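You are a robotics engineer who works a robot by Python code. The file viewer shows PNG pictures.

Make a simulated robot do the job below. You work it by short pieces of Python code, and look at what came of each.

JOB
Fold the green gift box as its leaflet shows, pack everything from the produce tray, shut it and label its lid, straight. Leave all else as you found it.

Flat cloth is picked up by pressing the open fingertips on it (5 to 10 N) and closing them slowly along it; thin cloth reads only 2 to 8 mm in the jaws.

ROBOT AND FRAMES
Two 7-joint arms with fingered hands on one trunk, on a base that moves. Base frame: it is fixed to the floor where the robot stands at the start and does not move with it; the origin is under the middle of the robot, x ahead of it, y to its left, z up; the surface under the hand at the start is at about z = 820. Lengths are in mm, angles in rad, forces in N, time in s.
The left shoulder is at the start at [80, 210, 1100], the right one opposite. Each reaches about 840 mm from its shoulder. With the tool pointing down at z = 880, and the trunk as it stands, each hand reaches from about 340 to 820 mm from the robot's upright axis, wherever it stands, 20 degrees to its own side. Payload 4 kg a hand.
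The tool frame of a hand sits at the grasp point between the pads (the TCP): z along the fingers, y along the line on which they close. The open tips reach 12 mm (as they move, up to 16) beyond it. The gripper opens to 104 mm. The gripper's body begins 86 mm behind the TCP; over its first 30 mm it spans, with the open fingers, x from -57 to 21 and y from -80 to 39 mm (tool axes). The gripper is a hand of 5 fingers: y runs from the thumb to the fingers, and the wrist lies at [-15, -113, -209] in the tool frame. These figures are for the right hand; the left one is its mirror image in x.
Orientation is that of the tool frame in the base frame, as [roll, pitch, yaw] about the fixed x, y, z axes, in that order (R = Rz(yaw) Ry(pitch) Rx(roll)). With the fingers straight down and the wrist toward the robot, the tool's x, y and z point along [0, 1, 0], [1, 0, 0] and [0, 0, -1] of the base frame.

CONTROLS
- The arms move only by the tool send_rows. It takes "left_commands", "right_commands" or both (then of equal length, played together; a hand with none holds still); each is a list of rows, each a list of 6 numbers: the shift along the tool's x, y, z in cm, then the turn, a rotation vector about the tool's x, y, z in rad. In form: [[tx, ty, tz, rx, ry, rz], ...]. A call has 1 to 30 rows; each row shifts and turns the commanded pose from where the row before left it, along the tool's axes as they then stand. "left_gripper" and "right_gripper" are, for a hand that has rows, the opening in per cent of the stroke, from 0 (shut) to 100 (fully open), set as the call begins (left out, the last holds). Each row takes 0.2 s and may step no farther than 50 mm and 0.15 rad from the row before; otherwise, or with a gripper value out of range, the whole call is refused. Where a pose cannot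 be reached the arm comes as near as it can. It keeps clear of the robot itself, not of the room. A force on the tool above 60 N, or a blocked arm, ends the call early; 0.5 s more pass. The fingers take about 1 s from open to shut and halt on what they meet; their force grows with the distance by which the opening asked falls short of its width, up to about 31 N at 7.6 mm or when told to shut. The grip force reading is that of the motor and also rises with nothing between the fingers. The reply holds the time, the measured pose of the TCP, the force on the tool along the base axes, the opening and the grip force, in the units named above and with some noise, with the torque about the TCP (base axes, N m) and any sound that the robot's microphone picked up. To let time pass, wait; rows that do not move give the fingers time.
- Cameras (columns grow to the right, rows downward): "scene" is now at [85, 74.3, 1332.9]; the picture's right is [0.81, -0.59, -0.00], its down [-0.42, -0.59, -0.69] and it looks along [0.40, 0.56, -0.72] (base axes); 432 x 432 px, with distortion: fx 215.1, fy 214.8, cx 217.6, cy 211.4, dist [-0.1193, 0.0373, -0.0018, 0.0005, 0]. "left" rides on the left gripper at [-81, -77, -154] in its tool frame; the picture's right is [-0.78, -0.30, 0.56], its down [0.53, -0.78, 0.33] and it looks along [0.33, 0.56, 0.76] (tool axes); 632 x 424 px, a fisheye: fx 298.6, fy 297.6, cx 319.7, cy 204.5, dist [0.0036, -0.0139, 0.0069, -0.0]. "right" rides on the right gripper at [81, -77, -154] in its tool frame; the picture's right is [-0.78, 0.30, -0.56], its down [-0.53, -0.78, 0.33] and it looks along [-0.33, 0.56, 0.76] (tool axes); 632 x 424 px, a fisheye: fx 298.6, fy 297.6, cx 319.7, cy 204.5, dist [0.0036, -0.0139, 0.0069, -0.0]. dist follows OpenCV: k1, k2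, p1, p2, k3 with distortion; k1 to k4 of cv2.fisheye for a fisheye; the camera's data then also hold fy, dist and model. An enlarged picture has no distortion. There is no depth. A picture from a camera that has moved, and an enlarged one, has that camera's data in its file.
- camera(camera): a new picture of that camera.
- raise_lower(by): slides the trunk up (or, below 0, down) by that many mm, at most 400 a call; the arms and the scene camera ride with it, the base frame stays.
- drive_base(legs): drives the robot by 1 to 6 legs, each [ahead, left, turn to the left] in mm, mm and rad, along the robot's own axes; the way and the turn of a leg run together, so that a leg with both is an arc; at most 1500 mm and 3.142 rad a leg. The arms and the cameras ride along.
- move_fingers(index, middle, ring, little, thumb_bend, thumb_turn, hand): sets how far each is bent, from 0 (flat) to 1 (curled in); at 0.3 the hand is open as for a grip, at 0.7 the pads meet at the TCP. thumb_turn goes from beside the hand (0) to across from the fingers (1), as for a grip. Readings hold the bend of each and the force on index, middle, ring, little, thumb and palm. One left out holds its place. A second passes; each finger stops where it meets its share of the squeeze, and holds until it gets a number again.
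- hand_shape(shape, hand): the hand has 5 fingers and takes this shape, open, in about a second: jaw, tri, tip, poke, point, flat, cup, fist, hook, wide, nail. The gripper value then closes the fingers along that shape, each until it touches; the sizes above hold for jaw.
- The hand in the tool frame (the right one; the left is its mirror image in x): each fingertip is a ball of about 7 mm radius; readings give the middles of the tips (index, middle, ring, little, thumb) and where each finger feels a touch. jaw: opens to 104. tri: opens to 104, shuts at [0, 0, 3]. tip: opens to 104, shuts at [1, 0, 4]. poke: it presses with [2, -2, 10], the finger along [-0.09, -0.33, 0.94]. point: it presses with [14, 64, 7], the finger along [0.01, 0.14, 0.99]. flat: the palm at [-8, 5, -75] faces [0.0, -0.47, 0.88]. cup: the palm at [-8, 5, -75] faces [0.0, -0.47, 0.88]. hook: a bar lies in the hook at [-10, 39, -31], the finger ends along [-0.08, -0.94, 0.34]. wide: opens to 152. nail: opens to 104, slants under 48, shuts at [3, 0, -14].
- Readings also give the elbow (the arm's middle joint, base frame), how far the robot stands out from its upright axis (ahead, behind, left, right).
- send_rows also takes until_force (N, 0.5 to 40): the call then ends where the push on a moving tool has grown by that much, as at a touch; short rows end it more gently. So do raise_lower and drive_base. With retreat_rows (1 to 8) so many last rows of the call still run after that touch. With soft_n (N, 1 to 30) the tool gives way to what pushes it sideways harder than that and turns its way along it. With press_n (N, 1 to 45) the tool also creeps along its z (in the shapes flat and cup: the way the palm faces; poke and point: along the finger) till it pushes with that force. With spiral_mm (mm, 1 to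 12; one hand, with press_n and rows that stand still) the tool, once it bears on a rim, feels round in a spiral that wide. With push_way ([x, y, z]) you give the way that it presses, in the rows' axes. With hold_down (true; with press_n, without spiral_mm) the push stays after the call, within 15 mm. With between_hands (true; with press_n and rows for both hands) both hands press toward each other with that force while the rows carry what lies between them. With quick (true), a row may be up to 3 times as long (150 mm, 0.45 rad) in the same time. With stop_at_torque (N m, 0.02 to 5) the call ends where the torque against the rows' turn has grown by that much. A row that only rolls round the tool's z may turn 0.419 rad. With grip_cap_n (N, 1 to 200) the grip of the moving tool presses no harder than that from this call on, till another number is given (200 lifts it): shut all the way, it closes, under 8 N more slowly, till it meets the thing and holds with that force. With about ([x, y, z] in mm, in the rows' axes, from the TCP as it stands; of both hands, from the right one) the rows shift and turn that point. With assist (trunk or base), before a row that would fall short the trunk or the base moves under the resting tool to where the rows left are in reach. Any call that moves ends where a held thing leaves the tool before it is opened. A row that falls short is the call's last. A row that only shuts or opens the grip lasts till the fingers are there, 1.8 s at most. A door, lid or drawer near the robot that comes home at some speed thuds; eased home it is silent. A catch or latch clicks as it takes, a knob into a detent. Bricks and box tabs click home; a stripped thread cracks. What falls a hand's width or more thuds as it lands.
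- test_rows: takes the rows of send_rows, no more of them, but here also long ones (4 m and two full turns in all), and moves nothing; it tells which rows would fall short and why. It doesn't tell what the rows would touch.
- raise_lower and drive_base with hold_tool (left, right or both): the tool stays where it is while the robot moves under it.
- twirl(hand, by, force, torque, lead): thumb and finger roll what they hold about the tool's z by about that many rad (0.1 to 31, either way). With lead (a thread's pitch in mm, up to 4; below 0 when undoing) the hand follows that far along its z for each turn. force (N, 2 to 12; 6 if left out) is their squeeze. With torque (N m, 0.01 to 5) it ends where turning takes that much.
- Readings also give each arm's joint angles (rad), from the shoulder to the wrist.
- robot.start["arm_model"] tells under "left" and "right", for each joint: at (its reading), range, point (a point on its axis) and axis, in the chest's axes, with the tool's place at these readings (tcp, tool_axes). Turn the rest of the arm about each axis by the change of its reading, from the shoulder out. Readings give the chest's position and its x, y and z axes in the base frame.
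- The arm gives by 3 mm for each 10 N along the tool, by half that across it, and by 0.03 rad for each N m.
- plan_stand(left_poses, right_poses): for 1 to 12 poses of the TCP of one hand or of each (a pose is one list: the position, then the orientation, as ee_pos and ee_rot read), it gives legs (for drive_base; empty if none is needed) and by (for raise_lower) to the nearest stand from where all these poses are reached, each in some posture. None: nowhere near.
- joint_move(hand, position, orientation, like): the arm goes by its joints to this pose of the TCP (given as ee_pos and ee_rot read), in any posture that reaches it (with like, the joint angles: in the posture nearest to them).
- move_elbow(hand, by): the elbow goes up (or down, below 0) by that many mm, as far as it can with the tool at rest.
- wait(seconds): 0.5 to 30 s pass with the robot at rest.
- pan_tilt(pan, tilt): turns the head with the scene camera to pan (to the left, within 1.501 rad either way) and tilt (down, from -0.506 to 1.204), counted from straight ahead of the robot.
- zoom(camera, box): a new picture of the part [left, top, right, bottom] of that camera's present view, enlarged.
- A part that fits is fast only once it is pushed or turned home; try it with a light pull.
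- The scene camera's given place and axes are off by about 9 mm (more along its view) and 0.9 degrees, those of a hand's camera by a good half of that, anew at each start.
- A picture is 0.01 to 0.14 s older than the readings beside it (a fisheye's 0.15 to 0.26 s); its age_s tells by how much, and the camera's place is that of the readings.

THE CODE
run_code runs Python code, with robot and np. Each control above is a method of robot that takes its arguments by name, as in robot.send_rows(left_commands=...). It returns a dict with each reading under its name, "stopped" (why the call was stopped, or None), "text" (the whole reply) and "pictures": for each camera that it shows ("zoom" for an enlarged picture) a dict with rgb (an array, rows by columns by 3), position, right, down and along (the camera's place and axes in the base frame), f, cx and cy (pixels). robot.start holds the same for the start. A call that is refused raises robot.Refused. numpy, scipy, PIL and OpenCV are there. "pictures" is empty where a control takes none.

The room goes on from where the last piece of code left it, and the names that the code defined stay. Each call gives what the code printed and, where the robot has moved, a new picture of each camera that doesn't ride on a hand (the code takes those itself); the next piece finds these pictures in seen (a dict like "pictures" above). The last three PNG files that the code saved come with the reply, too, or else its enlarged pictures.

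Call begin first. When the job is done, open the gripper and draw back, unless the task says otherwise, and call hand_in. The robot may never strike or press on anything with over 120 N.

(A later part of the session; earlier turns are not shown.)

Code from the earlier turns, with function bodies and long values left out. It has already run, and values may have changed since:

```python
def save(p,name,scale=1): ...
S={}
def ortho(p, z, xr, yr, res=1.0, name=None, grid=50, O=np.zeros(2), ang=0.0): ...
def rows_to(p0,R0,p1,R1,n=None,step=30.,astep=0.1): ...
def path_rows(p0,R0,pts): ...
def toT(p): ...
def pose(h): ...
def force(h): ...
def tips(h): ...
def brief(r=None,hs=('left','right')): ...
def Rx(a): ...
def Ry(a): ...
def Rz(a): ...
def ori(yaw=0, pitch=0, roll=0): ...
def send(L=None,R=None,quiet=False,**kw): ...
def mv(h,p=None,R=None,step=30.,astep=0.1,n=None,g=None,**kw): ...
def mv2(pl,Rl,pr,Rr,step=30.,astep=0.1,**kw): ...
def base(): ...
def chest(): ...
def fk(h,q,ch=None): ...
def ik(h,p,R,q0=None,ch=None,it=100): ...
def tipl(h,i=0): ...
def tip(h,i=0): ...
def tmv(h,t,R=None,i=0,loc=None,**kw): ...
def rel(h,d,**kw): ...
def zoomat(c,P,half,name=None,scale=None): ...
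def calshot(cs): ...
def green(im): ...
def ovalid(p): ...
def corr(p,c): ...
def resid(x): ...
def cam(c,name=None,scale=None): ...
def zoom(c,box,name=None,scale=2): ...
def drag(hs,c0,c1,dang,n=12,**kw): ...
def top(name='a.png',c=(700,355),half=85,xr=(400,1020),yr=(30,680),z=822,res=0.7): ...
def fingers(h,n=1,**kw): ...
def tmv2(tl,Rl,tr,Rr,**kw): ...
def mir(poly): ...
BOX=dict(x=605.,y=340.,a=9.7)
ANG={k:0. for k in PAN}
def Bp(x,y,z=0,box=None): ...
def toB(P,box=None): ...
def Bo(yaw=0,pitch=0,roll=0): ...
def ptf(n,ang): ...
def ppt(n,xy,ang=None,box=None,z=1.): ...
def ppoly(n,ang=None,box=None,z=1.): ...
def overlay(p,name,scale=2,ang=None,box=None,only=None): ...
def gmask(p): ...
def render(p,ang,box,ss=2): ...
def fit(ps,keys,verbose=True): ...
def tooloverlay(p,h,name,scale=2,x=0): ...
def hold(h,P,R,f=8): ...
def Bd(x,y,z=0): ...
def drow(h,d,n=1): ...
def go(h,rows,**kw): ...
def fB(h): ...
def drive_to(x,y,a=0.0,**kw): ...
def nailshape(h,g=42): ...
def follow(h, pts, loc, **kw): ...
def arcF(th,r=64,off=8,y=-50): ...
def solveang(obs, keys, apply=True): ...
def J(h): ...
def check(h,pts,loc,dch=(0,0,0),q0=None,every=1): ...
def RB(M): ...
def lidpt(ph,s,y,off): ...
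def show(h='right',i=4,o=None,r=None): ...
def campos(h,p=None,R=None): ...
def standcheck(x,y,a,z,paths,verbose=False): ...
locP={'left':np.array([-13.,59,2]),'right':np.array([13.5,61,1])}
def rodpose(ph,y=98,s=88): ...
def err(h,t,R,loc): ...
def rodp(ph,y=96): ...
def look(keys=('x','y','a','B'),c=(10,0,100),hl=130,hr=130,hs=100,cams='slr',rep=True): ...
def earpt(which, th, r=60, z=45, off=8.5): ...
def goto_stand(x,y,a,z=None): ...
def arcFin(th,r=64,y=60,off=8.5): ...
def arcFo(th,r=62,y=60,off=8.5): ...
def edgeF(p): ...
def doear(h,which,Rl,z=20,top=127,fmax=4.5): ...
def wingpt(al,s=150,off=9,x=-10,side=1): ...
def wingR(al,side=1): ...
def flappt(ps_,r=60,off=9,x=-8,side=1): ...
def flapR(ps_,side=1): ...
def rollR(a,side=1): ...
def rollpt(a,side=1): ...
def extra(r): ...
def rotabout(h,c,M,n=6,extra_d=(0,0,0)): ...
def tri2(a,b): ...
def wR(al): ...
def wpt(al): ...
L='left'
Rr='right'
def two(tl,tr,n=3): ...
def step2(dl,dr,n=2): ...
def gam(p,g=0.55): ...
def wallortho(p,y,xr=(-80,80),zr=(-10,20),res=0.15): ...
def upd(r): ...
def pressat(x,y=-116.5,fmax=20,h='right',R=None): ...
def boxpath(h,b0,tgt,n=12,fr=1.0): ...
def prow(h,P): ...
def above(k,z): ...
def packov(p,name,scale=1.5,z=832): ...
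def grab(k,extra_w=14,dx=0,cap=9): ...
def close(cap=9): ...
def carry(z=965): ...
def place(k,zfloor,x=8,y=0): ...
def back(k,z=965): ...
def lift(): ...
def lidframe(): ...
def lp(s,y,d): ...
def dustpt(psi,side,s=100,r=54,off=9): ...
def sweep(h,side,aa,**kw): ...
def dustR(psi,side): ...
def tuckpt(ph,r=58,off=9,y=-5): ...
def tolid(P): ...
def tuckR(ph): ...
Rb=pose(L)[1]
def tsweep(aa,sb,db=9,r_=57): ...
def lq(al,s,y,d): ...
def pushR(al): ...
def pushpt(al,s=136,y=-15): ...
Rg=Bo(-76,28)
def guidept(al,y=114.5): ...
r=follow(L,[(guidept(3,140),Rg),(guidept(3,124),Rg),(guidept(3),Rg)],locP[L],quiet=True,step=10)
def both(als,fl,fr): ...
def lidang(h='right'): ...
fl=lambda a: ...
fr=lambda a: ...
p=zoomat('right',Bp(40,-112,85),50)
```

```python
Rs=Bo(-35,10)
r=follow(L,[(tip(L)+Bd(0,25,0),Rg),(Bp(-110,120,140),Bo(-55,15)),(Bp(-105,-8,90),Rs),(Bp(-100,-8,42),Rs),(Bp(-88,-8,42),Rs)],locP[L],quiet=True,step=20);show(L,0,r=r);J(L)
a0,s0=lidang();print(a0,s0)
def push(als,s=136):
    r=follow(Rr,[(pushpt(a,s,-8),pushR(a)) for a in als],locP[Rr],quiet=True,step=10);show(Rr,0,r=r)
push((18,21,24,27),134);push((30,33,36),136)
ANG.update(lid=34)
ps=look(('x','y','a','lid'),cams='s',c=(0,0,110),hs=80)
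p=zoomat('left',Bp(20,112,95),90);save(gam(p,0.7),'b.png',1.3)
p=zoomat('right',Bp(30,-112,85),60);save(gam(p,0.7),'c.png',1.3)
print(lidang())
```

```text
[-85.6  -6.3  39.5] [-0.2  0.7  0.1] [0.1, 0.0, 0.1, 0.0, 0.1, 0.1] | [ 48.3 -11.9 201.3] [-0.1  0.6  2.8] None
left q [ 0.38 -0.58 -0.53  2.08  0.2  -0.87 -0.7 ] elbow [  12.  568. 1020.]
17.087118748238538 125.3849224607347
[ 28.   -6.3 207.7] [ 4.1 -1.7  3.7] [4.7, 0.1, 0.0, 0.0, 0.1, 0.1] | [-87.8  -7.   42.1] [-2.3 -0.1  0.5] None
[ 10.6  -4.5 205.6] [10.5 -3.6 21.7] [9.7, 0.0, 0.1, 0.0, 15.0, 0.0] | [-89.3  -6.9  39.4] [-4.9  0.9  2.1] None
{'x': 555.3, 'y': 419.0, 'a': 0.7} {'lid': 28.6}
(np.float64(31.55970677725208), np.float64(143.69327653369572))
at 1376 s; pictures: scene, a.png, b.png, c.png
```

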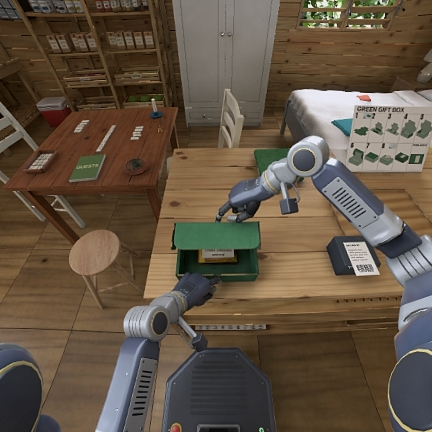

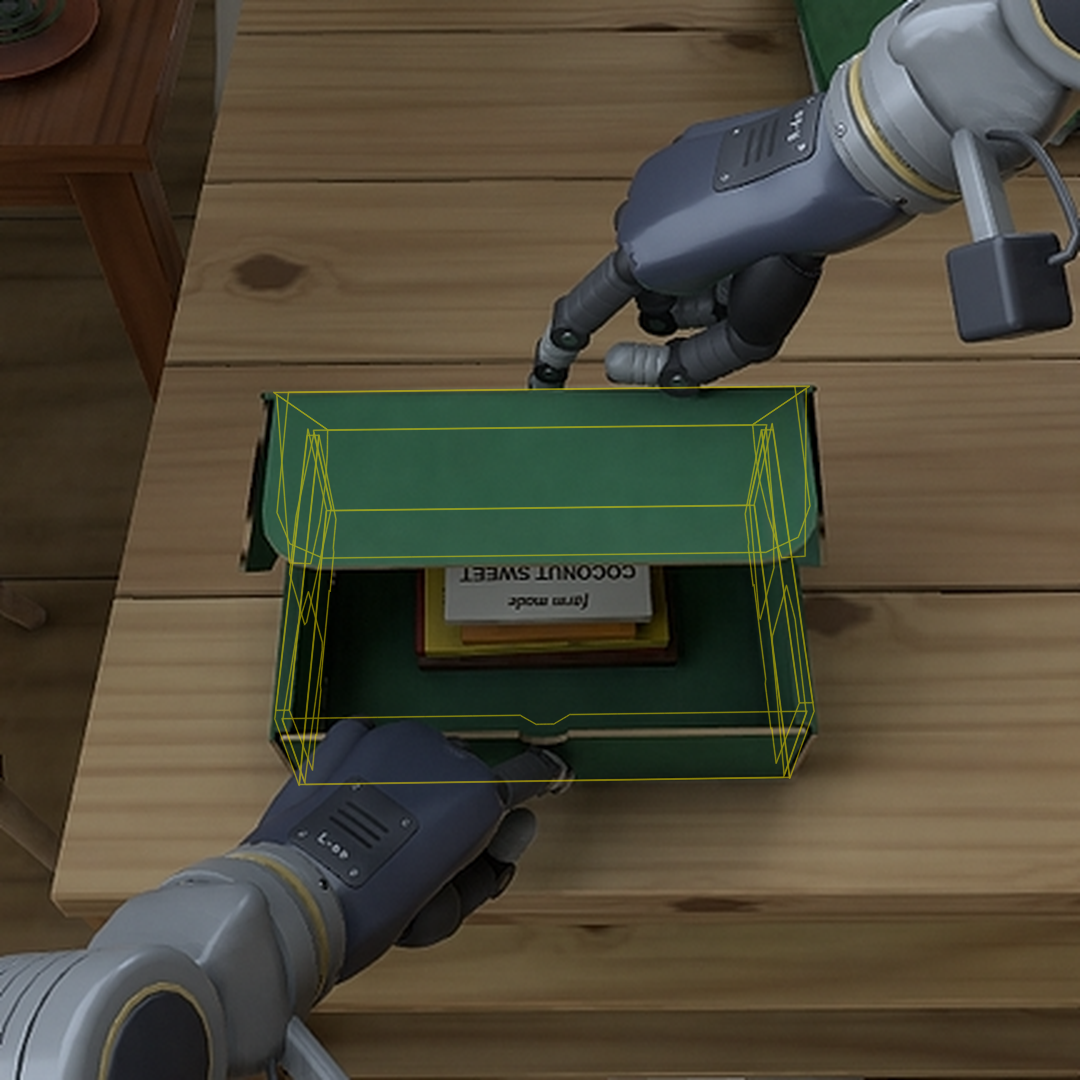

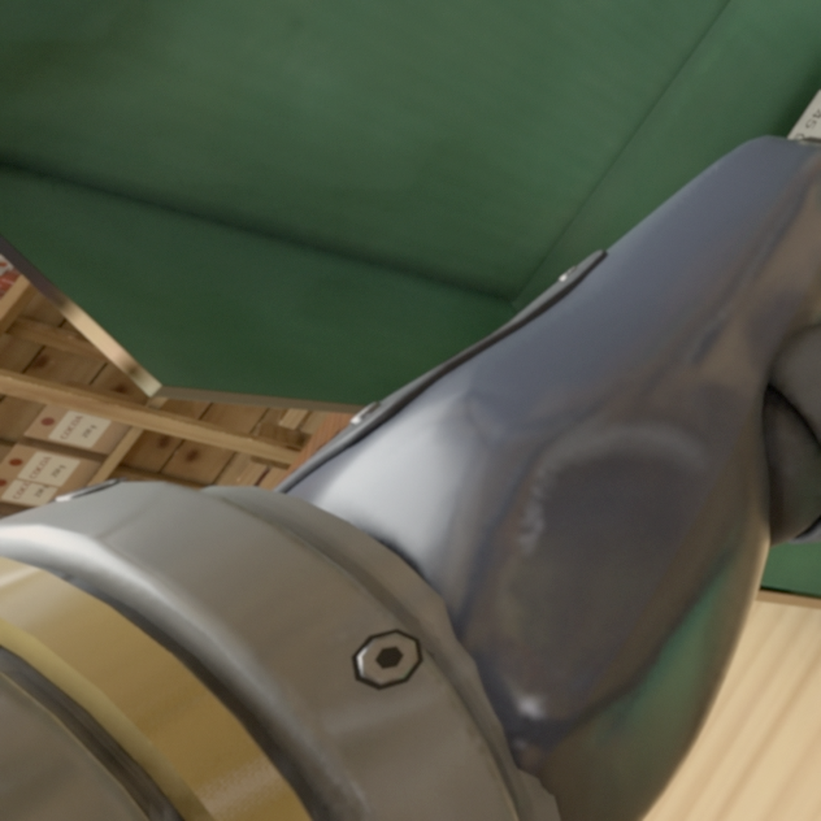

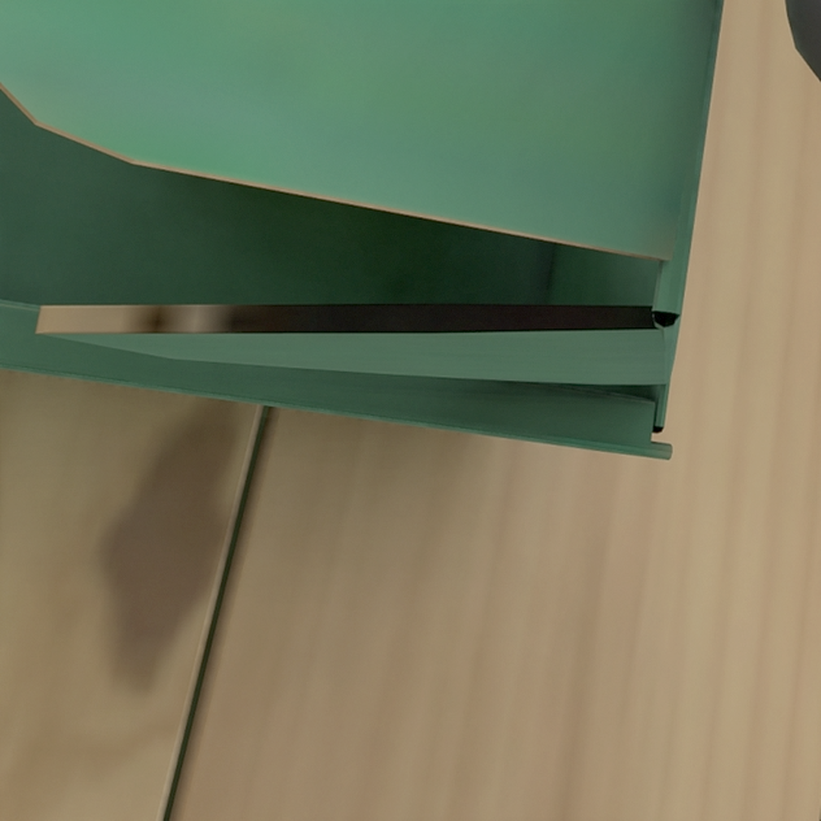

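```python
r=follow(Rr,[(Bp(28,-6,214),pushR(25)),(Bp(60,-8,222),pushR(10)),(Bp(95,-8,226),pushR(0))],locP[Rr],quiet=True,step=10);show(Rr,0,r=r)
r=follow(L,[(Bp(-105,-8,45),Rs),(Bp(-115,20,100),Rs),(Bp(-100,130,140),Bo(-55,15)),(Bp(-10,190,170),Bo(-78,25))],locP[L],quiet=True,step=20);show(L,0,r=r);J(L)
ANG.update(lid=5,dL=79,dR=84)
ps=look(('x','y','a','B','lid','tuck','dL','dR'),cams='slr',c=(30,0,140),hs=85,hl=160,hr=170)
```

```text
[ 91.9  -3.3 213.8] [-0.   0.2  0.6] [0.0, 0.0, 0.0, 0.0, 0.1, 0.0] | [-85.8  -6.2  40.2] [ 0.1  0.5 -0.4] None
[ -8.1 192.7 168.1] [-0.2  0.1 -0.1] [0.0, 0.0, 0.0, 0.0, 0.0, 0.1] | [ 91.4  -1.6 212.9] [ 0.  -0.2 -0.6] None
left q [ 0.69  0.51 -0.12  1.4   1.24 -2.02 -1.41] elbow [283. 711. 987.]
{'x': 564.9, 'y': 412.4, 'a': -2.2} {'B': 91.1, 'lid': 10.8, 'tuck': 66.5, 'dL': 77.8, 'dR': 87.6}
at 1384 s; pictures: scene, a.png, b.png, c.png
```

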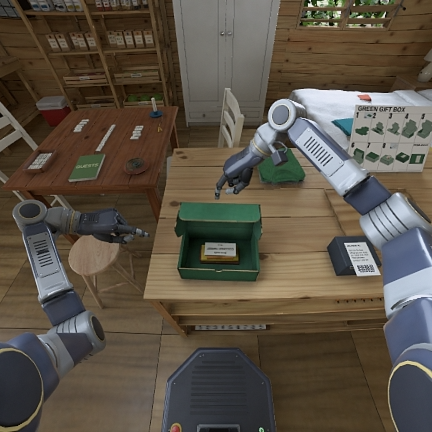

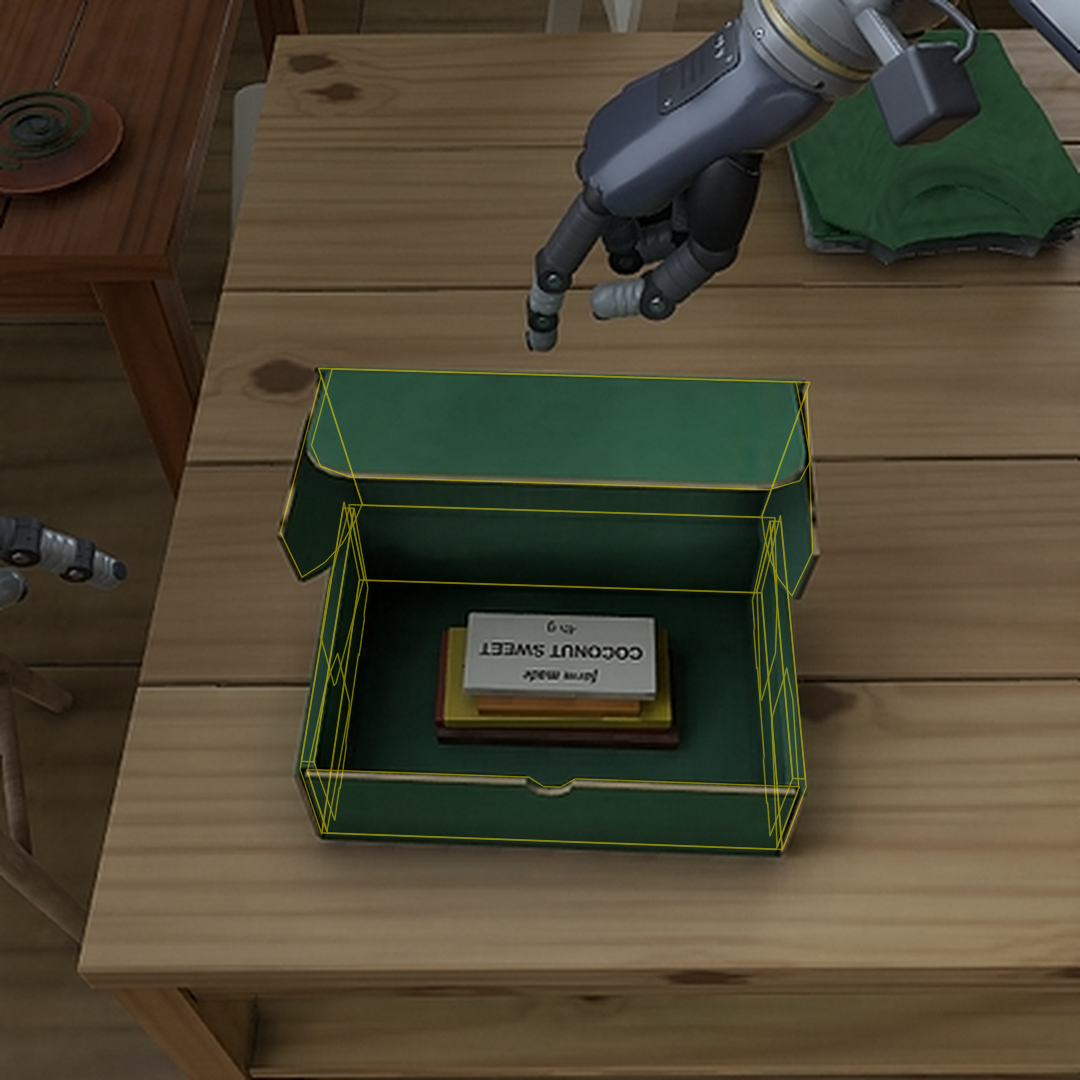

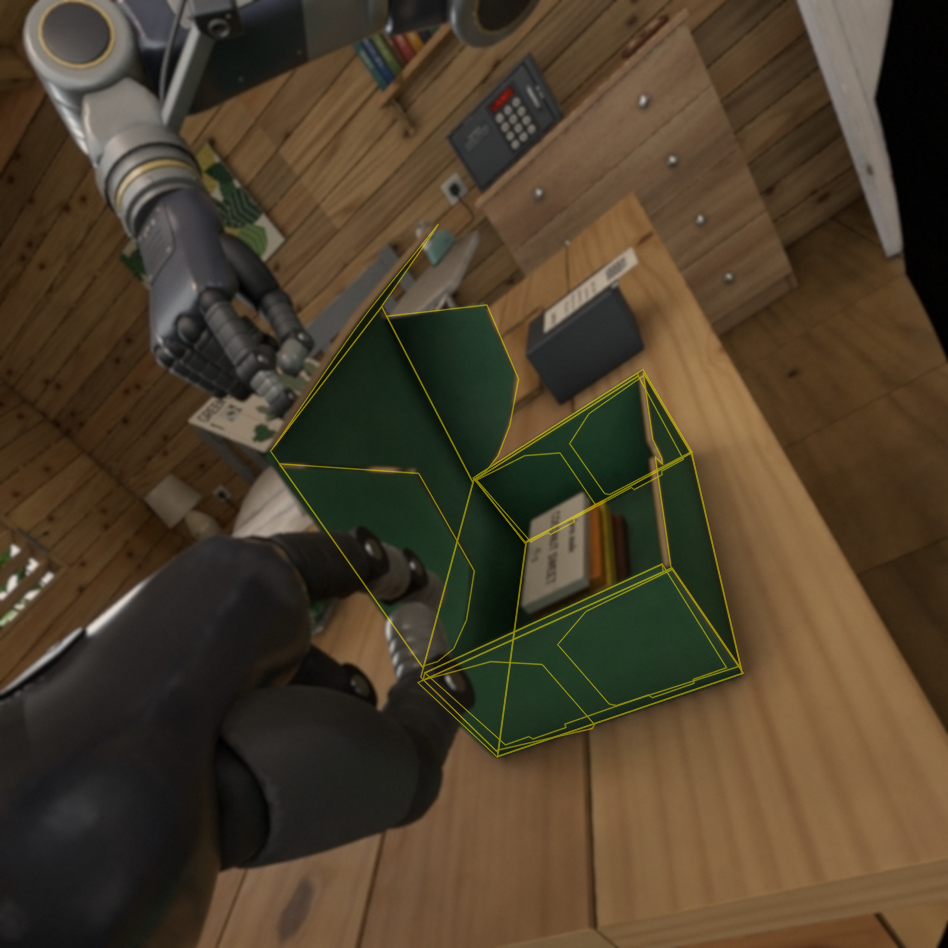

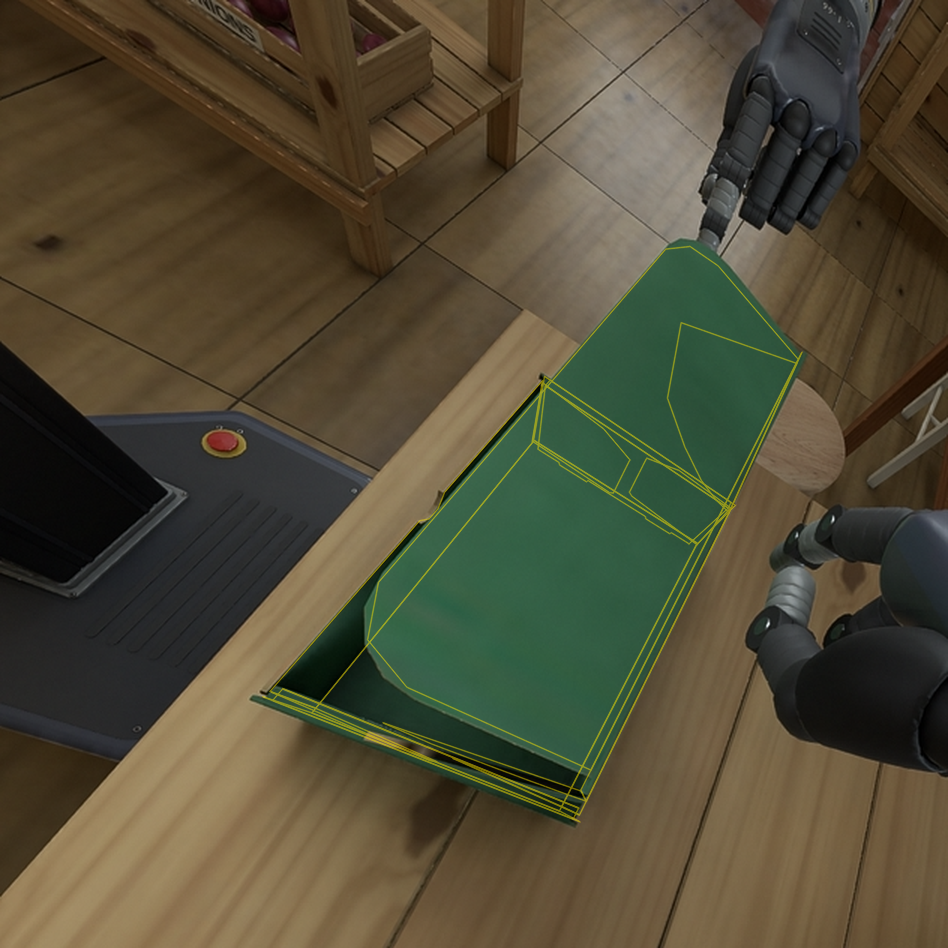

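```python
r=follow(Rr,[(Bp(92,-20,285),pushR(0)),(Bp(0,-170,285),Bo(65,5)),(Bp(-80,-120,190),Bo(45,12))],locP[Rr],quiet=True,step=30)
goto_stand(55,415,0.0,1230)
upd(robot.pan_tilt(pan=0.0,tilt=0.8))
Rh=Bo(27,15)
r=follow(Rr,[(Bp(-60,0,130),Rh),(Bp(0,8,100),Rh)],locP[Rr],quiet=True,step=25);show(Rr,0,r=r);J(Rr)
hold(Rr,Bp(5,8,58),Rh,11)
ps=look(('x','y','a','B','lid'),cams='s',c=(20,0,130),hs=80)
A0=dict(ANG)
def dustR(psi,side): return Bo(-side*np.interp(psi,[0,45,90,135],[92,88,68,42]),np.interp(psi,[0,90,135],[28,30,40]))
sweep(L,1,(62,72,85,97),s=85,r=54);sweep(L,1,(107,117,125),s=85,r=54);sweep(L,1,(131,137),s=85,r=54)
ANG['dL']=130
ps=look(('lid','dL'),cams='slr',c=(30,30,140),hs=80,hl=160,hr=170)
```

```text
base (array([ 55.322, 416.084]), -0.006000000000000005) None
1231.9 None
left q [ 0.62  0.67 -0.12  1.25  1.25 -1.97 -1.38] elbow [274. 728. 985.]
right q [ 1.53  0.96 -1.54  2.22  1.22 -1.11 -0.17] elbow [ 124.  -38. 1060.]
[ -0.2   8.  102.5] [-0.3  0.2 -0.7] [0.0, 0.1, 0.0, 0.1, 0.1, 0.1] | [-28.8 199.9 167.7] [-0.4 -0.2 -0.5] None
right q [ 0.95  0.44 -1.61  1.98  0.12 -1.08  0.43] elbow [194.  87. 958.]
hold right [ 9.8 10.1 56.3] [ 2.3 -0.8  5.8] [2.0, 0.0, 0.0, 0.0, 4.3, 0.1] None
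{'x': 561.9, 'y': 412.6, 'a': -2.0} {'B': 90.3, 'lid': 10.8}
[  8.4 111.8 150.2] [-0.2  1.3 -0.4] [0.7, 0.1, 0.1, 0.0, 0.1, 0.0] | [14.8 13.6 55.4] [-2.2 -1.7 11.1] None
[ 11.1  86.1 152.1] [-0.8  1.  -0.2] [1.5, 0.0, 0.1, 0.0, 0.0, 0.1] | [15.2 14.1 55.8] [-0.6 -0.9 11.7] None
[ 16.3  78.  153.3] [-1.6  1.6  1.2] [1.8, 0.0, 0.1, 0.0, 0.0, 0.1] | [14.9 13.1 53.9] [-0.3 -0.9 11.3] None
{'x': 561.9, 'y': 412.6, 'a': -2.0} {'lid': 7.7, 'dL': 133.4}
at 1406 s; pictures: scene, a.png, b.png, c.png
```

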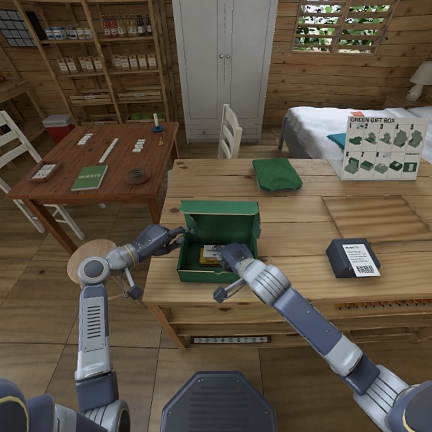

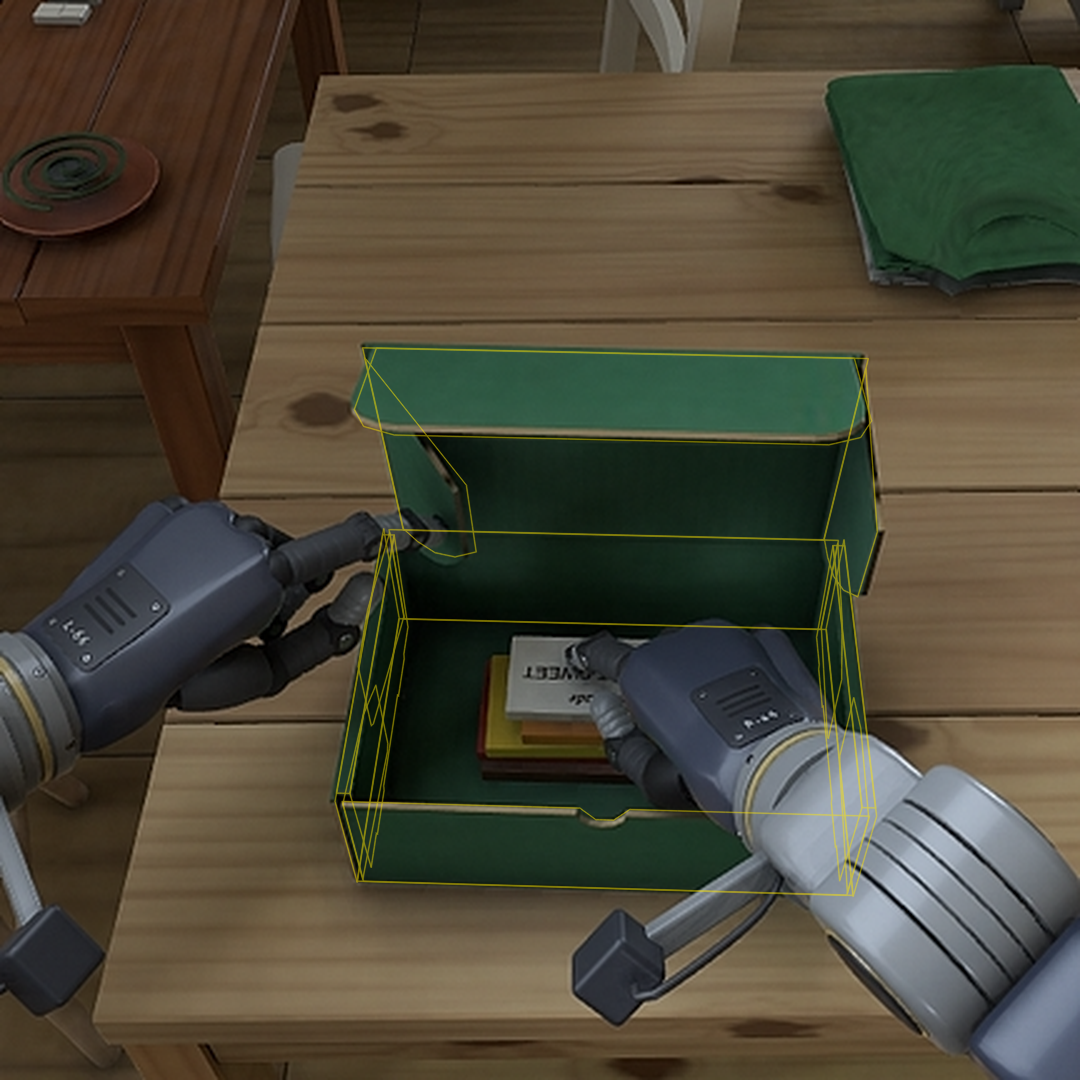

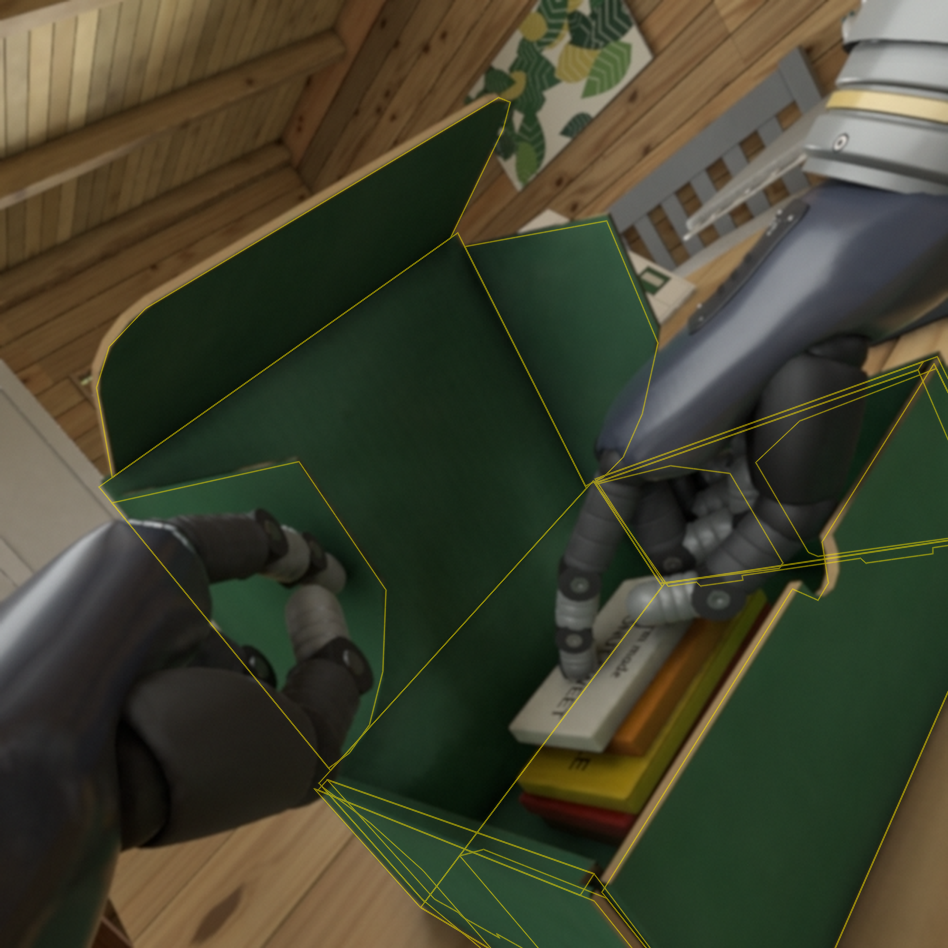

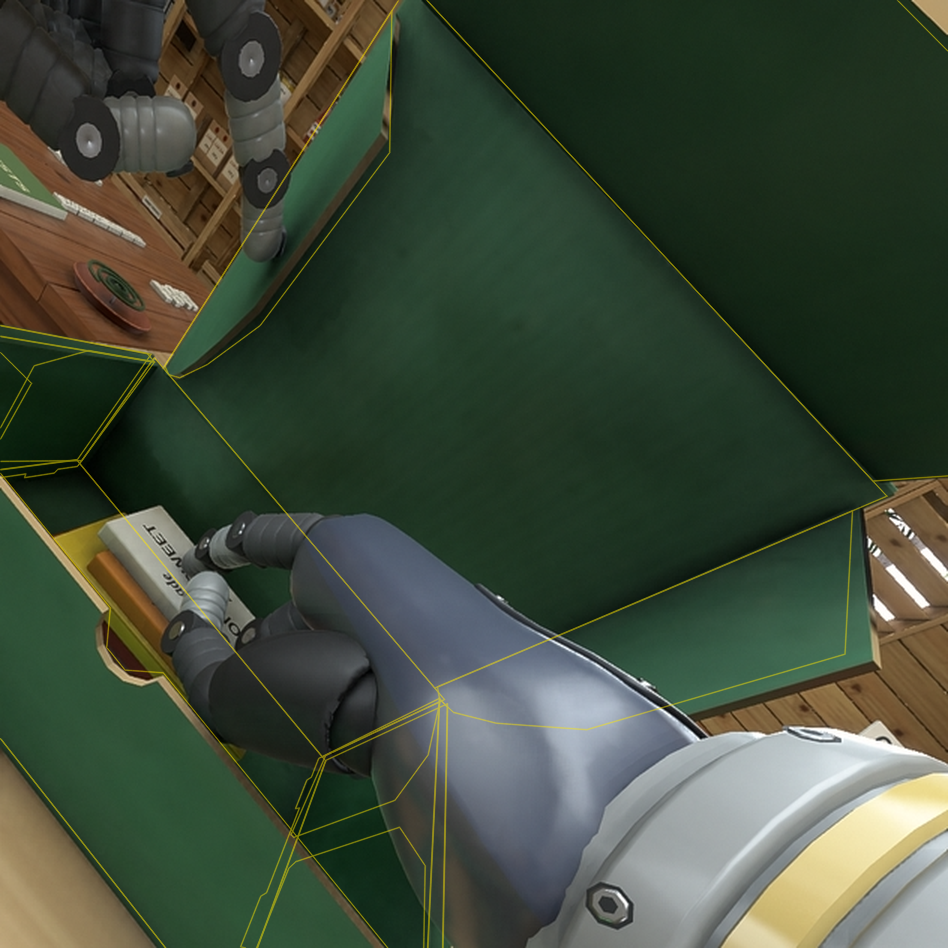

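```python
sweep(L,1,(140,143),s=85,r=53,dl=-1)
upd(robot.wait(seconds=2))
sweep(L,1,(125,110,95,80,65),s=85,r=54)
upd(robot.wait(seconds=2));print(S['right_finger forces'])
ANG['dL']=93
ps=look(('lid','dL'),cams='sr',c=(30,30,140),hs=70,hl=160,hr=170)
```

```text
[ 24.8  73.6 154.4] [-0.2  2.1  0.3] [1.9, 0.1, 0.0, 0.1, 0.0, 0.1] | [15.  13.1 54.1] [-0.8 -0.4 12.3] None
[ 16.8 141.3 151.7] [ 0.2 -0.6 -0.5] [0.0, 0.1, 0.0, 0.1, 0.0, 0.0] | [15.4 14.  54.9] [ 0.3  0.4 11. ] None
[11.5, 0.1, 0.0, 0.0, 0.0, 0.0]
{'x': 561.9, 'y': 412.6, 'a': -2.0} {'lid': 6.7, 'dL': 101.6}
at 1415 s; pictures: scene, a.png, c.png
```

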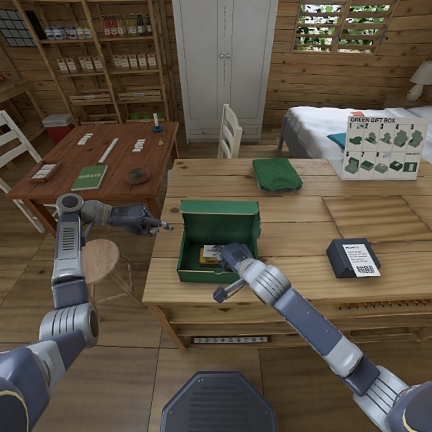

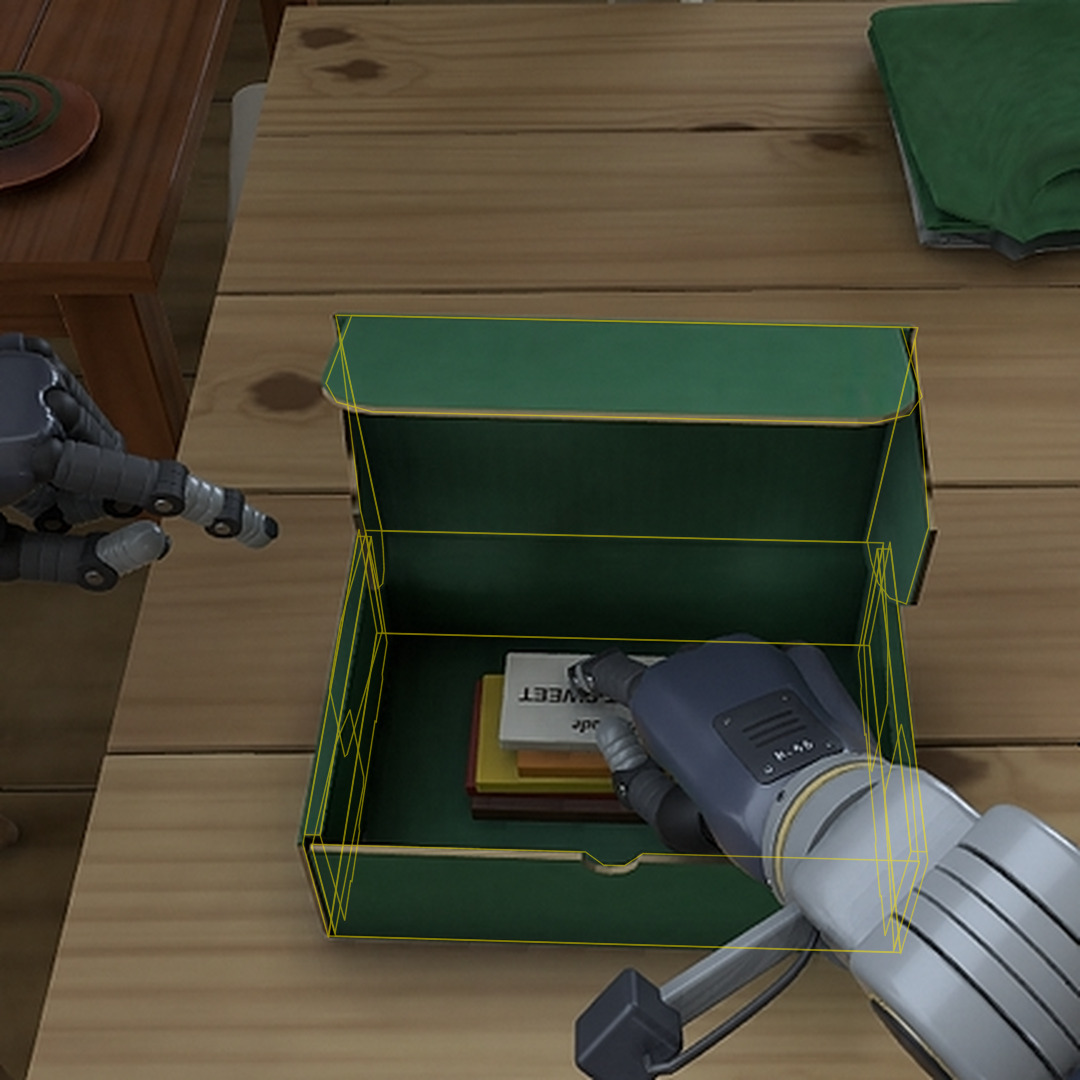

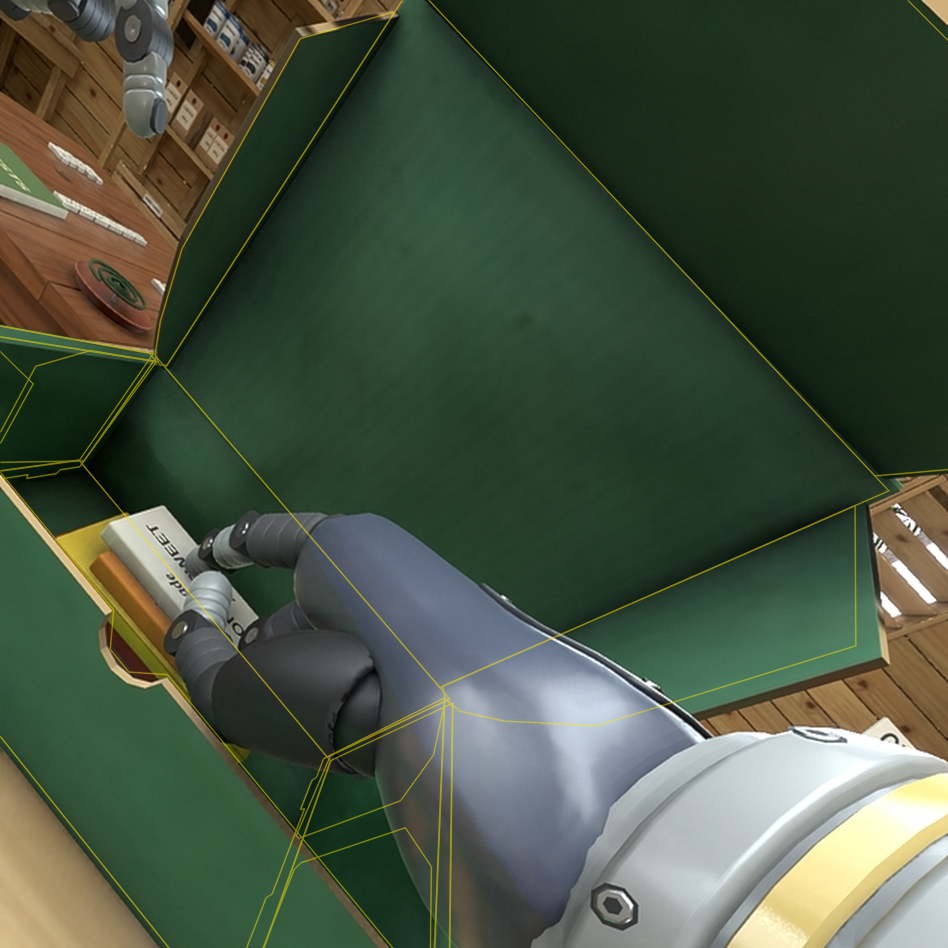

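```python
r=follow(Rr,[(Bp(10,10,110),Rh),(Bp(-70,-40,135),Rh),(Bp(-70,-160,160),Bo(60,22)),(Bp(0,-170,160),dustR(60,-1))],locP[Rr],quiet=True,step=25);show(Rr,0,r=r)
Rh2=Bo(-30,11)
r=follow(L,[(Bp(-50,150,160),Bo(-60,20)),(Bp(-70,30,135),Rh2),(Bp(8,-8,100),Rh2)],locP[L],quiet=True,step=25);show(L,0,r=r);J(L)
hold(L,Bp(12,-8,58),Rh2,11)
ps=look(('x','y','a','B','lid'),cams='s',c=(20,0,130),hs=80)
A0=dict(ANG)
sweep(Rr,-1,(62,72,85,97),s=85,r=54);sweep(Rr,-1,(107,117,125),s=85,r=54);sweep(Rr,-1,(131,137),s=85,r=54)
ANG['dR']=130
ps=look(('lid','dR'),cams='sl',c=(30,-30,140),hs=80,hl=160,hr=170)
sweep(Rr,-1,(125,110,95,80,65),s=85,r=54)
upd(robot.wait(seconds=2));ANG['dR']=93
ps=look(('lid','dR','dL'),cams='sl',c=(30,-30,140),hs=70,hl=160,hr=170)
```

```text
[   1.5 -169.1  156.1] [0.1 0.3 0.6] [0.0, 0.0, 0.0, 0.0, 0.0, 0.0] | [ 17.6 140.7 151.9] [-0.4  0.1  0. ] None
[ 7.8 -9.4 99.4] [0.3 0.7 0.3] [0.1, 0.0, 0.0, 0.0, 0.0, 0.0] | [   2.1 -168.9  154.2] [-0.4  0.4 -0.1] None
left q [ 0.18  0.18 -0.54  1.92  0.22 -1.24 -0.14] elbow [167. 643. 931.]
hold left [16.2 -8.2 54. ] [-3.4  2.1  8.8] [8.4, 0.0, 0.0, 0.0, 0.0, 0.0] None
{'x': 561.2, 'y': 412.9, 'a': -2.2} {'B': 90.1, 'lid': 6.4}
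[  15.  -112.5  157.8] [-0.7  0.  -0.4] [0.3, 0.0, 0.0, 0.0, 0.0, 0.1] | [ 19.7 -11.4  54.5] [-0.9  0.1 10.2] None
[ 18.9 -85.3 158.6] [-0.9 -2.2 -0.1] [1.7, 0.0, 0.0, 0.0, 0.0, 0.0] | [ 19.6 -10.9  54.7] [-0.7  1.5 10.7] None
[ 25.1 -73.9 158.6] [-1.3 -1.3 -1.1] [2.1, 0.0, 0.0, 0.0, 0.0, 0.1] | [ 19.  -11.3  53.1] [-1.2  0.6 11.4] None
{'x': 561.2, 'y': 412.9, 'a': -2.2} {'lid': 2.2, 'dR': 134.6}
[  24.  -139.6  157.5] [ 0.5 -0.3  0. ] [0.0, 0.0, 0.0, 0.0, 0.0, 0.0] | [19.8 -9.8 54.9] [ 0.6  0.9 10.7] None
{'x': 561.2, 'y': 412.9, 'a': -2.2} {'lid': 6.2, 'dR': 101.0, 'dL': 102.0}
at 1439 s; pictures: scene, a.png, b.png
```

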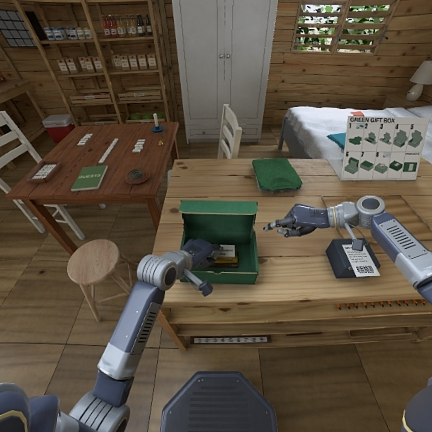

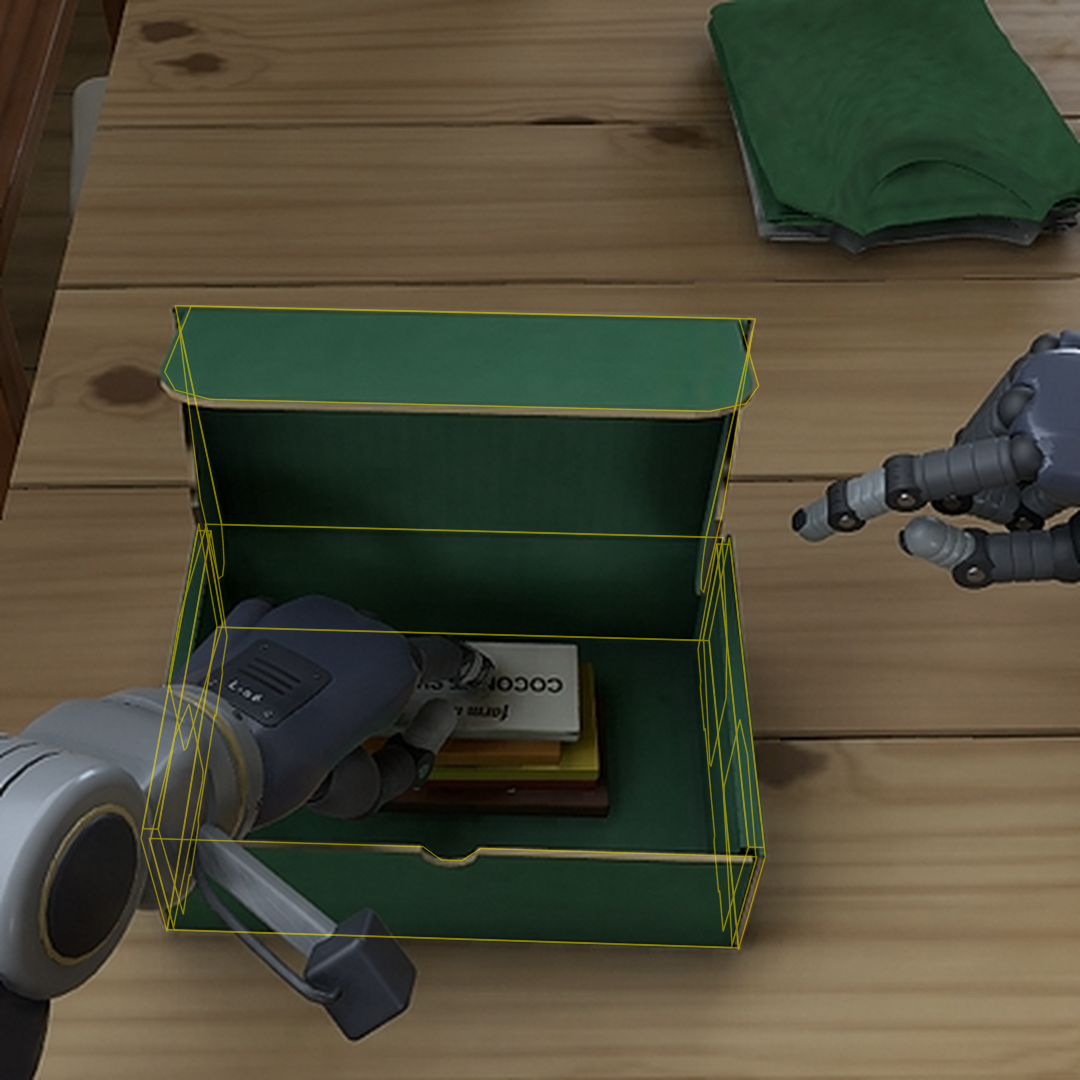

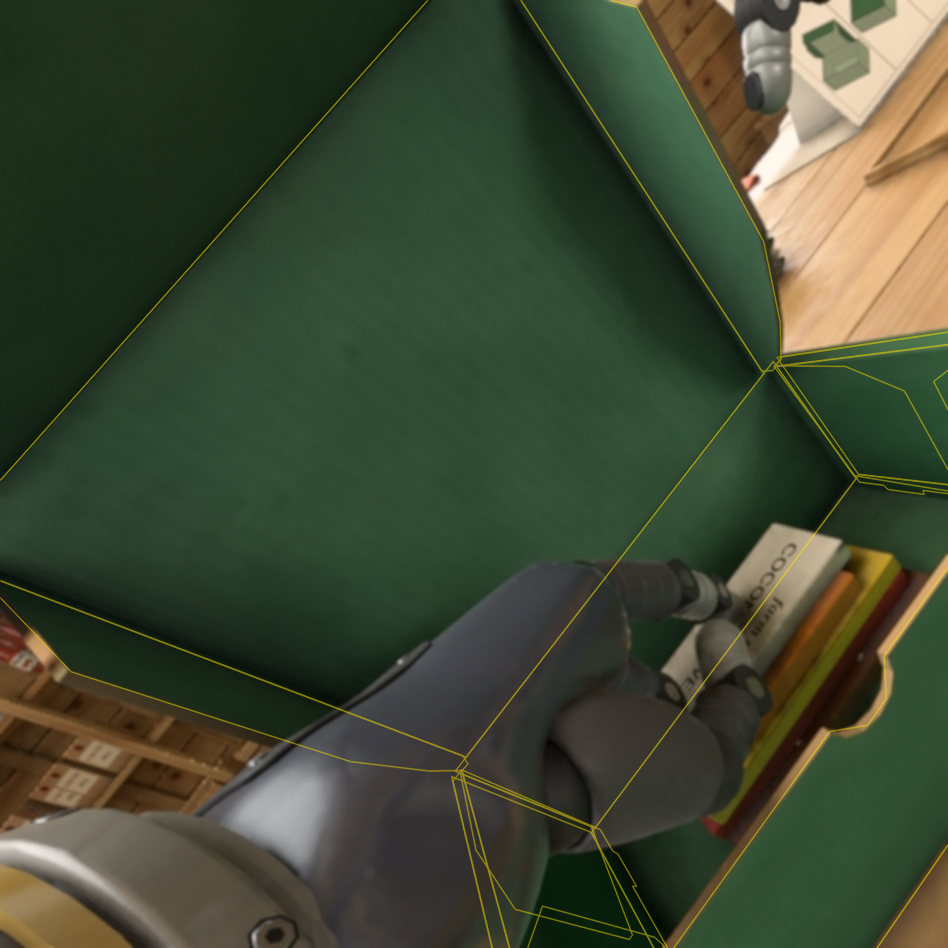

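```python
r=follow(L,[(Bp(12,-8,105),Rh2),(Bp(-105,-8,112),Rs),(Bp(-100,-8,42),Rs),(Bp(-88,-8,42),Rs)],locP[L],quiet=True,step=20);show(L,0,r=r);J(L)
def pushR(al): return Bo(np.interp(al,[0,60],[84,72]),-6,np.interp(al,[0,40,70],[6,6,0]))
r=follow(Rr,[(Bp(30,-175,215),Bo(80,10)),(Bp(90,-150,265),pushR(0)),(Bp(90,-8,262),pushR(0)),(pushpt(2,140,-8),pushR(0))],locP[Rr],quiet=True,step=25);show(Rr,0,r=r);J(Rr)
def pushg(als,s=139,lim=4.5):
    for a in als:
        r=follow(Rr,[(pushpt(a,s,-8),pushR(a))],locP[Rr],quiet=True,step=6)
        f=S['right_finger forces'];print(a,toB(tip(Rr)).round(0),f[0],f[4],fB(Rr).round(1),S['left_finger forces'][0])
        if sum(f)>lim: return False
    return True
pushg(range(8,46,4))
ANG.update(lid=42)
ps=look(('x','y','a','lid'),cams='s',c=(0,0,110),hs=75)
p=zoomat('right',Bp(10,-112,85),80);save(gam(p,0.7),'c.png',1.3)
print(lidang())
```

```text
[-91.2  -6.8  33.3] [0.3 0.4 0.8] [0.0, 0.0, 0.0, 0.0, 0.1, 0.1] | [  24.2 -138.6  156.2] [-0.2 -0.2  0.6] None
left q [ 0.16 -0.26 -0.46  2.05  0.14 -1.07 -0.36] elbow [ 43. 621. 943.]
[ 82.4  -5.3 222.2] [ 0.1  0.4 -0.3] [0.0, 0.0, 0.0, 0.1, 0.0, 0.1] | [-91.4  -5.6  34.5] [-0.7 -0.5  0.7] None
right q [ 0.33  1.63 -1.55  0.8   2.1  -1.39 -0.96] elbow [ 411.   89. 1250.]
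8 [ 65.  -5. 219.] 0.0 0.0 [-0.7 -0.5  0.5] 0.0
12 [ 60.  -7. 218.] 0.3 0.1 [-0.4  0.9 -0.8] 0.1
16 [ 47.  -6. 216.] 0.8 0.0 [ 0.3  0.1 -0.2] 0.0
20 [ 40.  -7. 214.] 1.1 0.0 [ 0.2 -0.8  0.6] 0.1
24 [ 28.  -6. 212.] 1.4 0.0 [ 0.7 -0.2  0.7] 0.1
28 [ 20.  -8. 206.] 1.2 0.0 [1.3 1.1 1.7] 0.1
32 [ 11.  -6. 202.] 1.3 0.0 [ 0.6 -0.2  0.3] 0.3
36 [  6.  -7. 198.] 1.8 0.0 [1.8 0.8 0.6] 1.3
40 [ -6.  -6. 190.] 1.3 0.0 [1.1 0.3 0.3] 1.8
44 [-14.  -4. 187.] 1.8 0.1 [ 1.6 -0.7  0.1] 1.6
{'x': 556.2, 'y': 414.3, 'a': -2.2} {'lid': 41.7}
(np.float64(41.8840396391472), np.float64(137.93960566907222))
at 1456 s; pictures: scene, a.png, c.png
```

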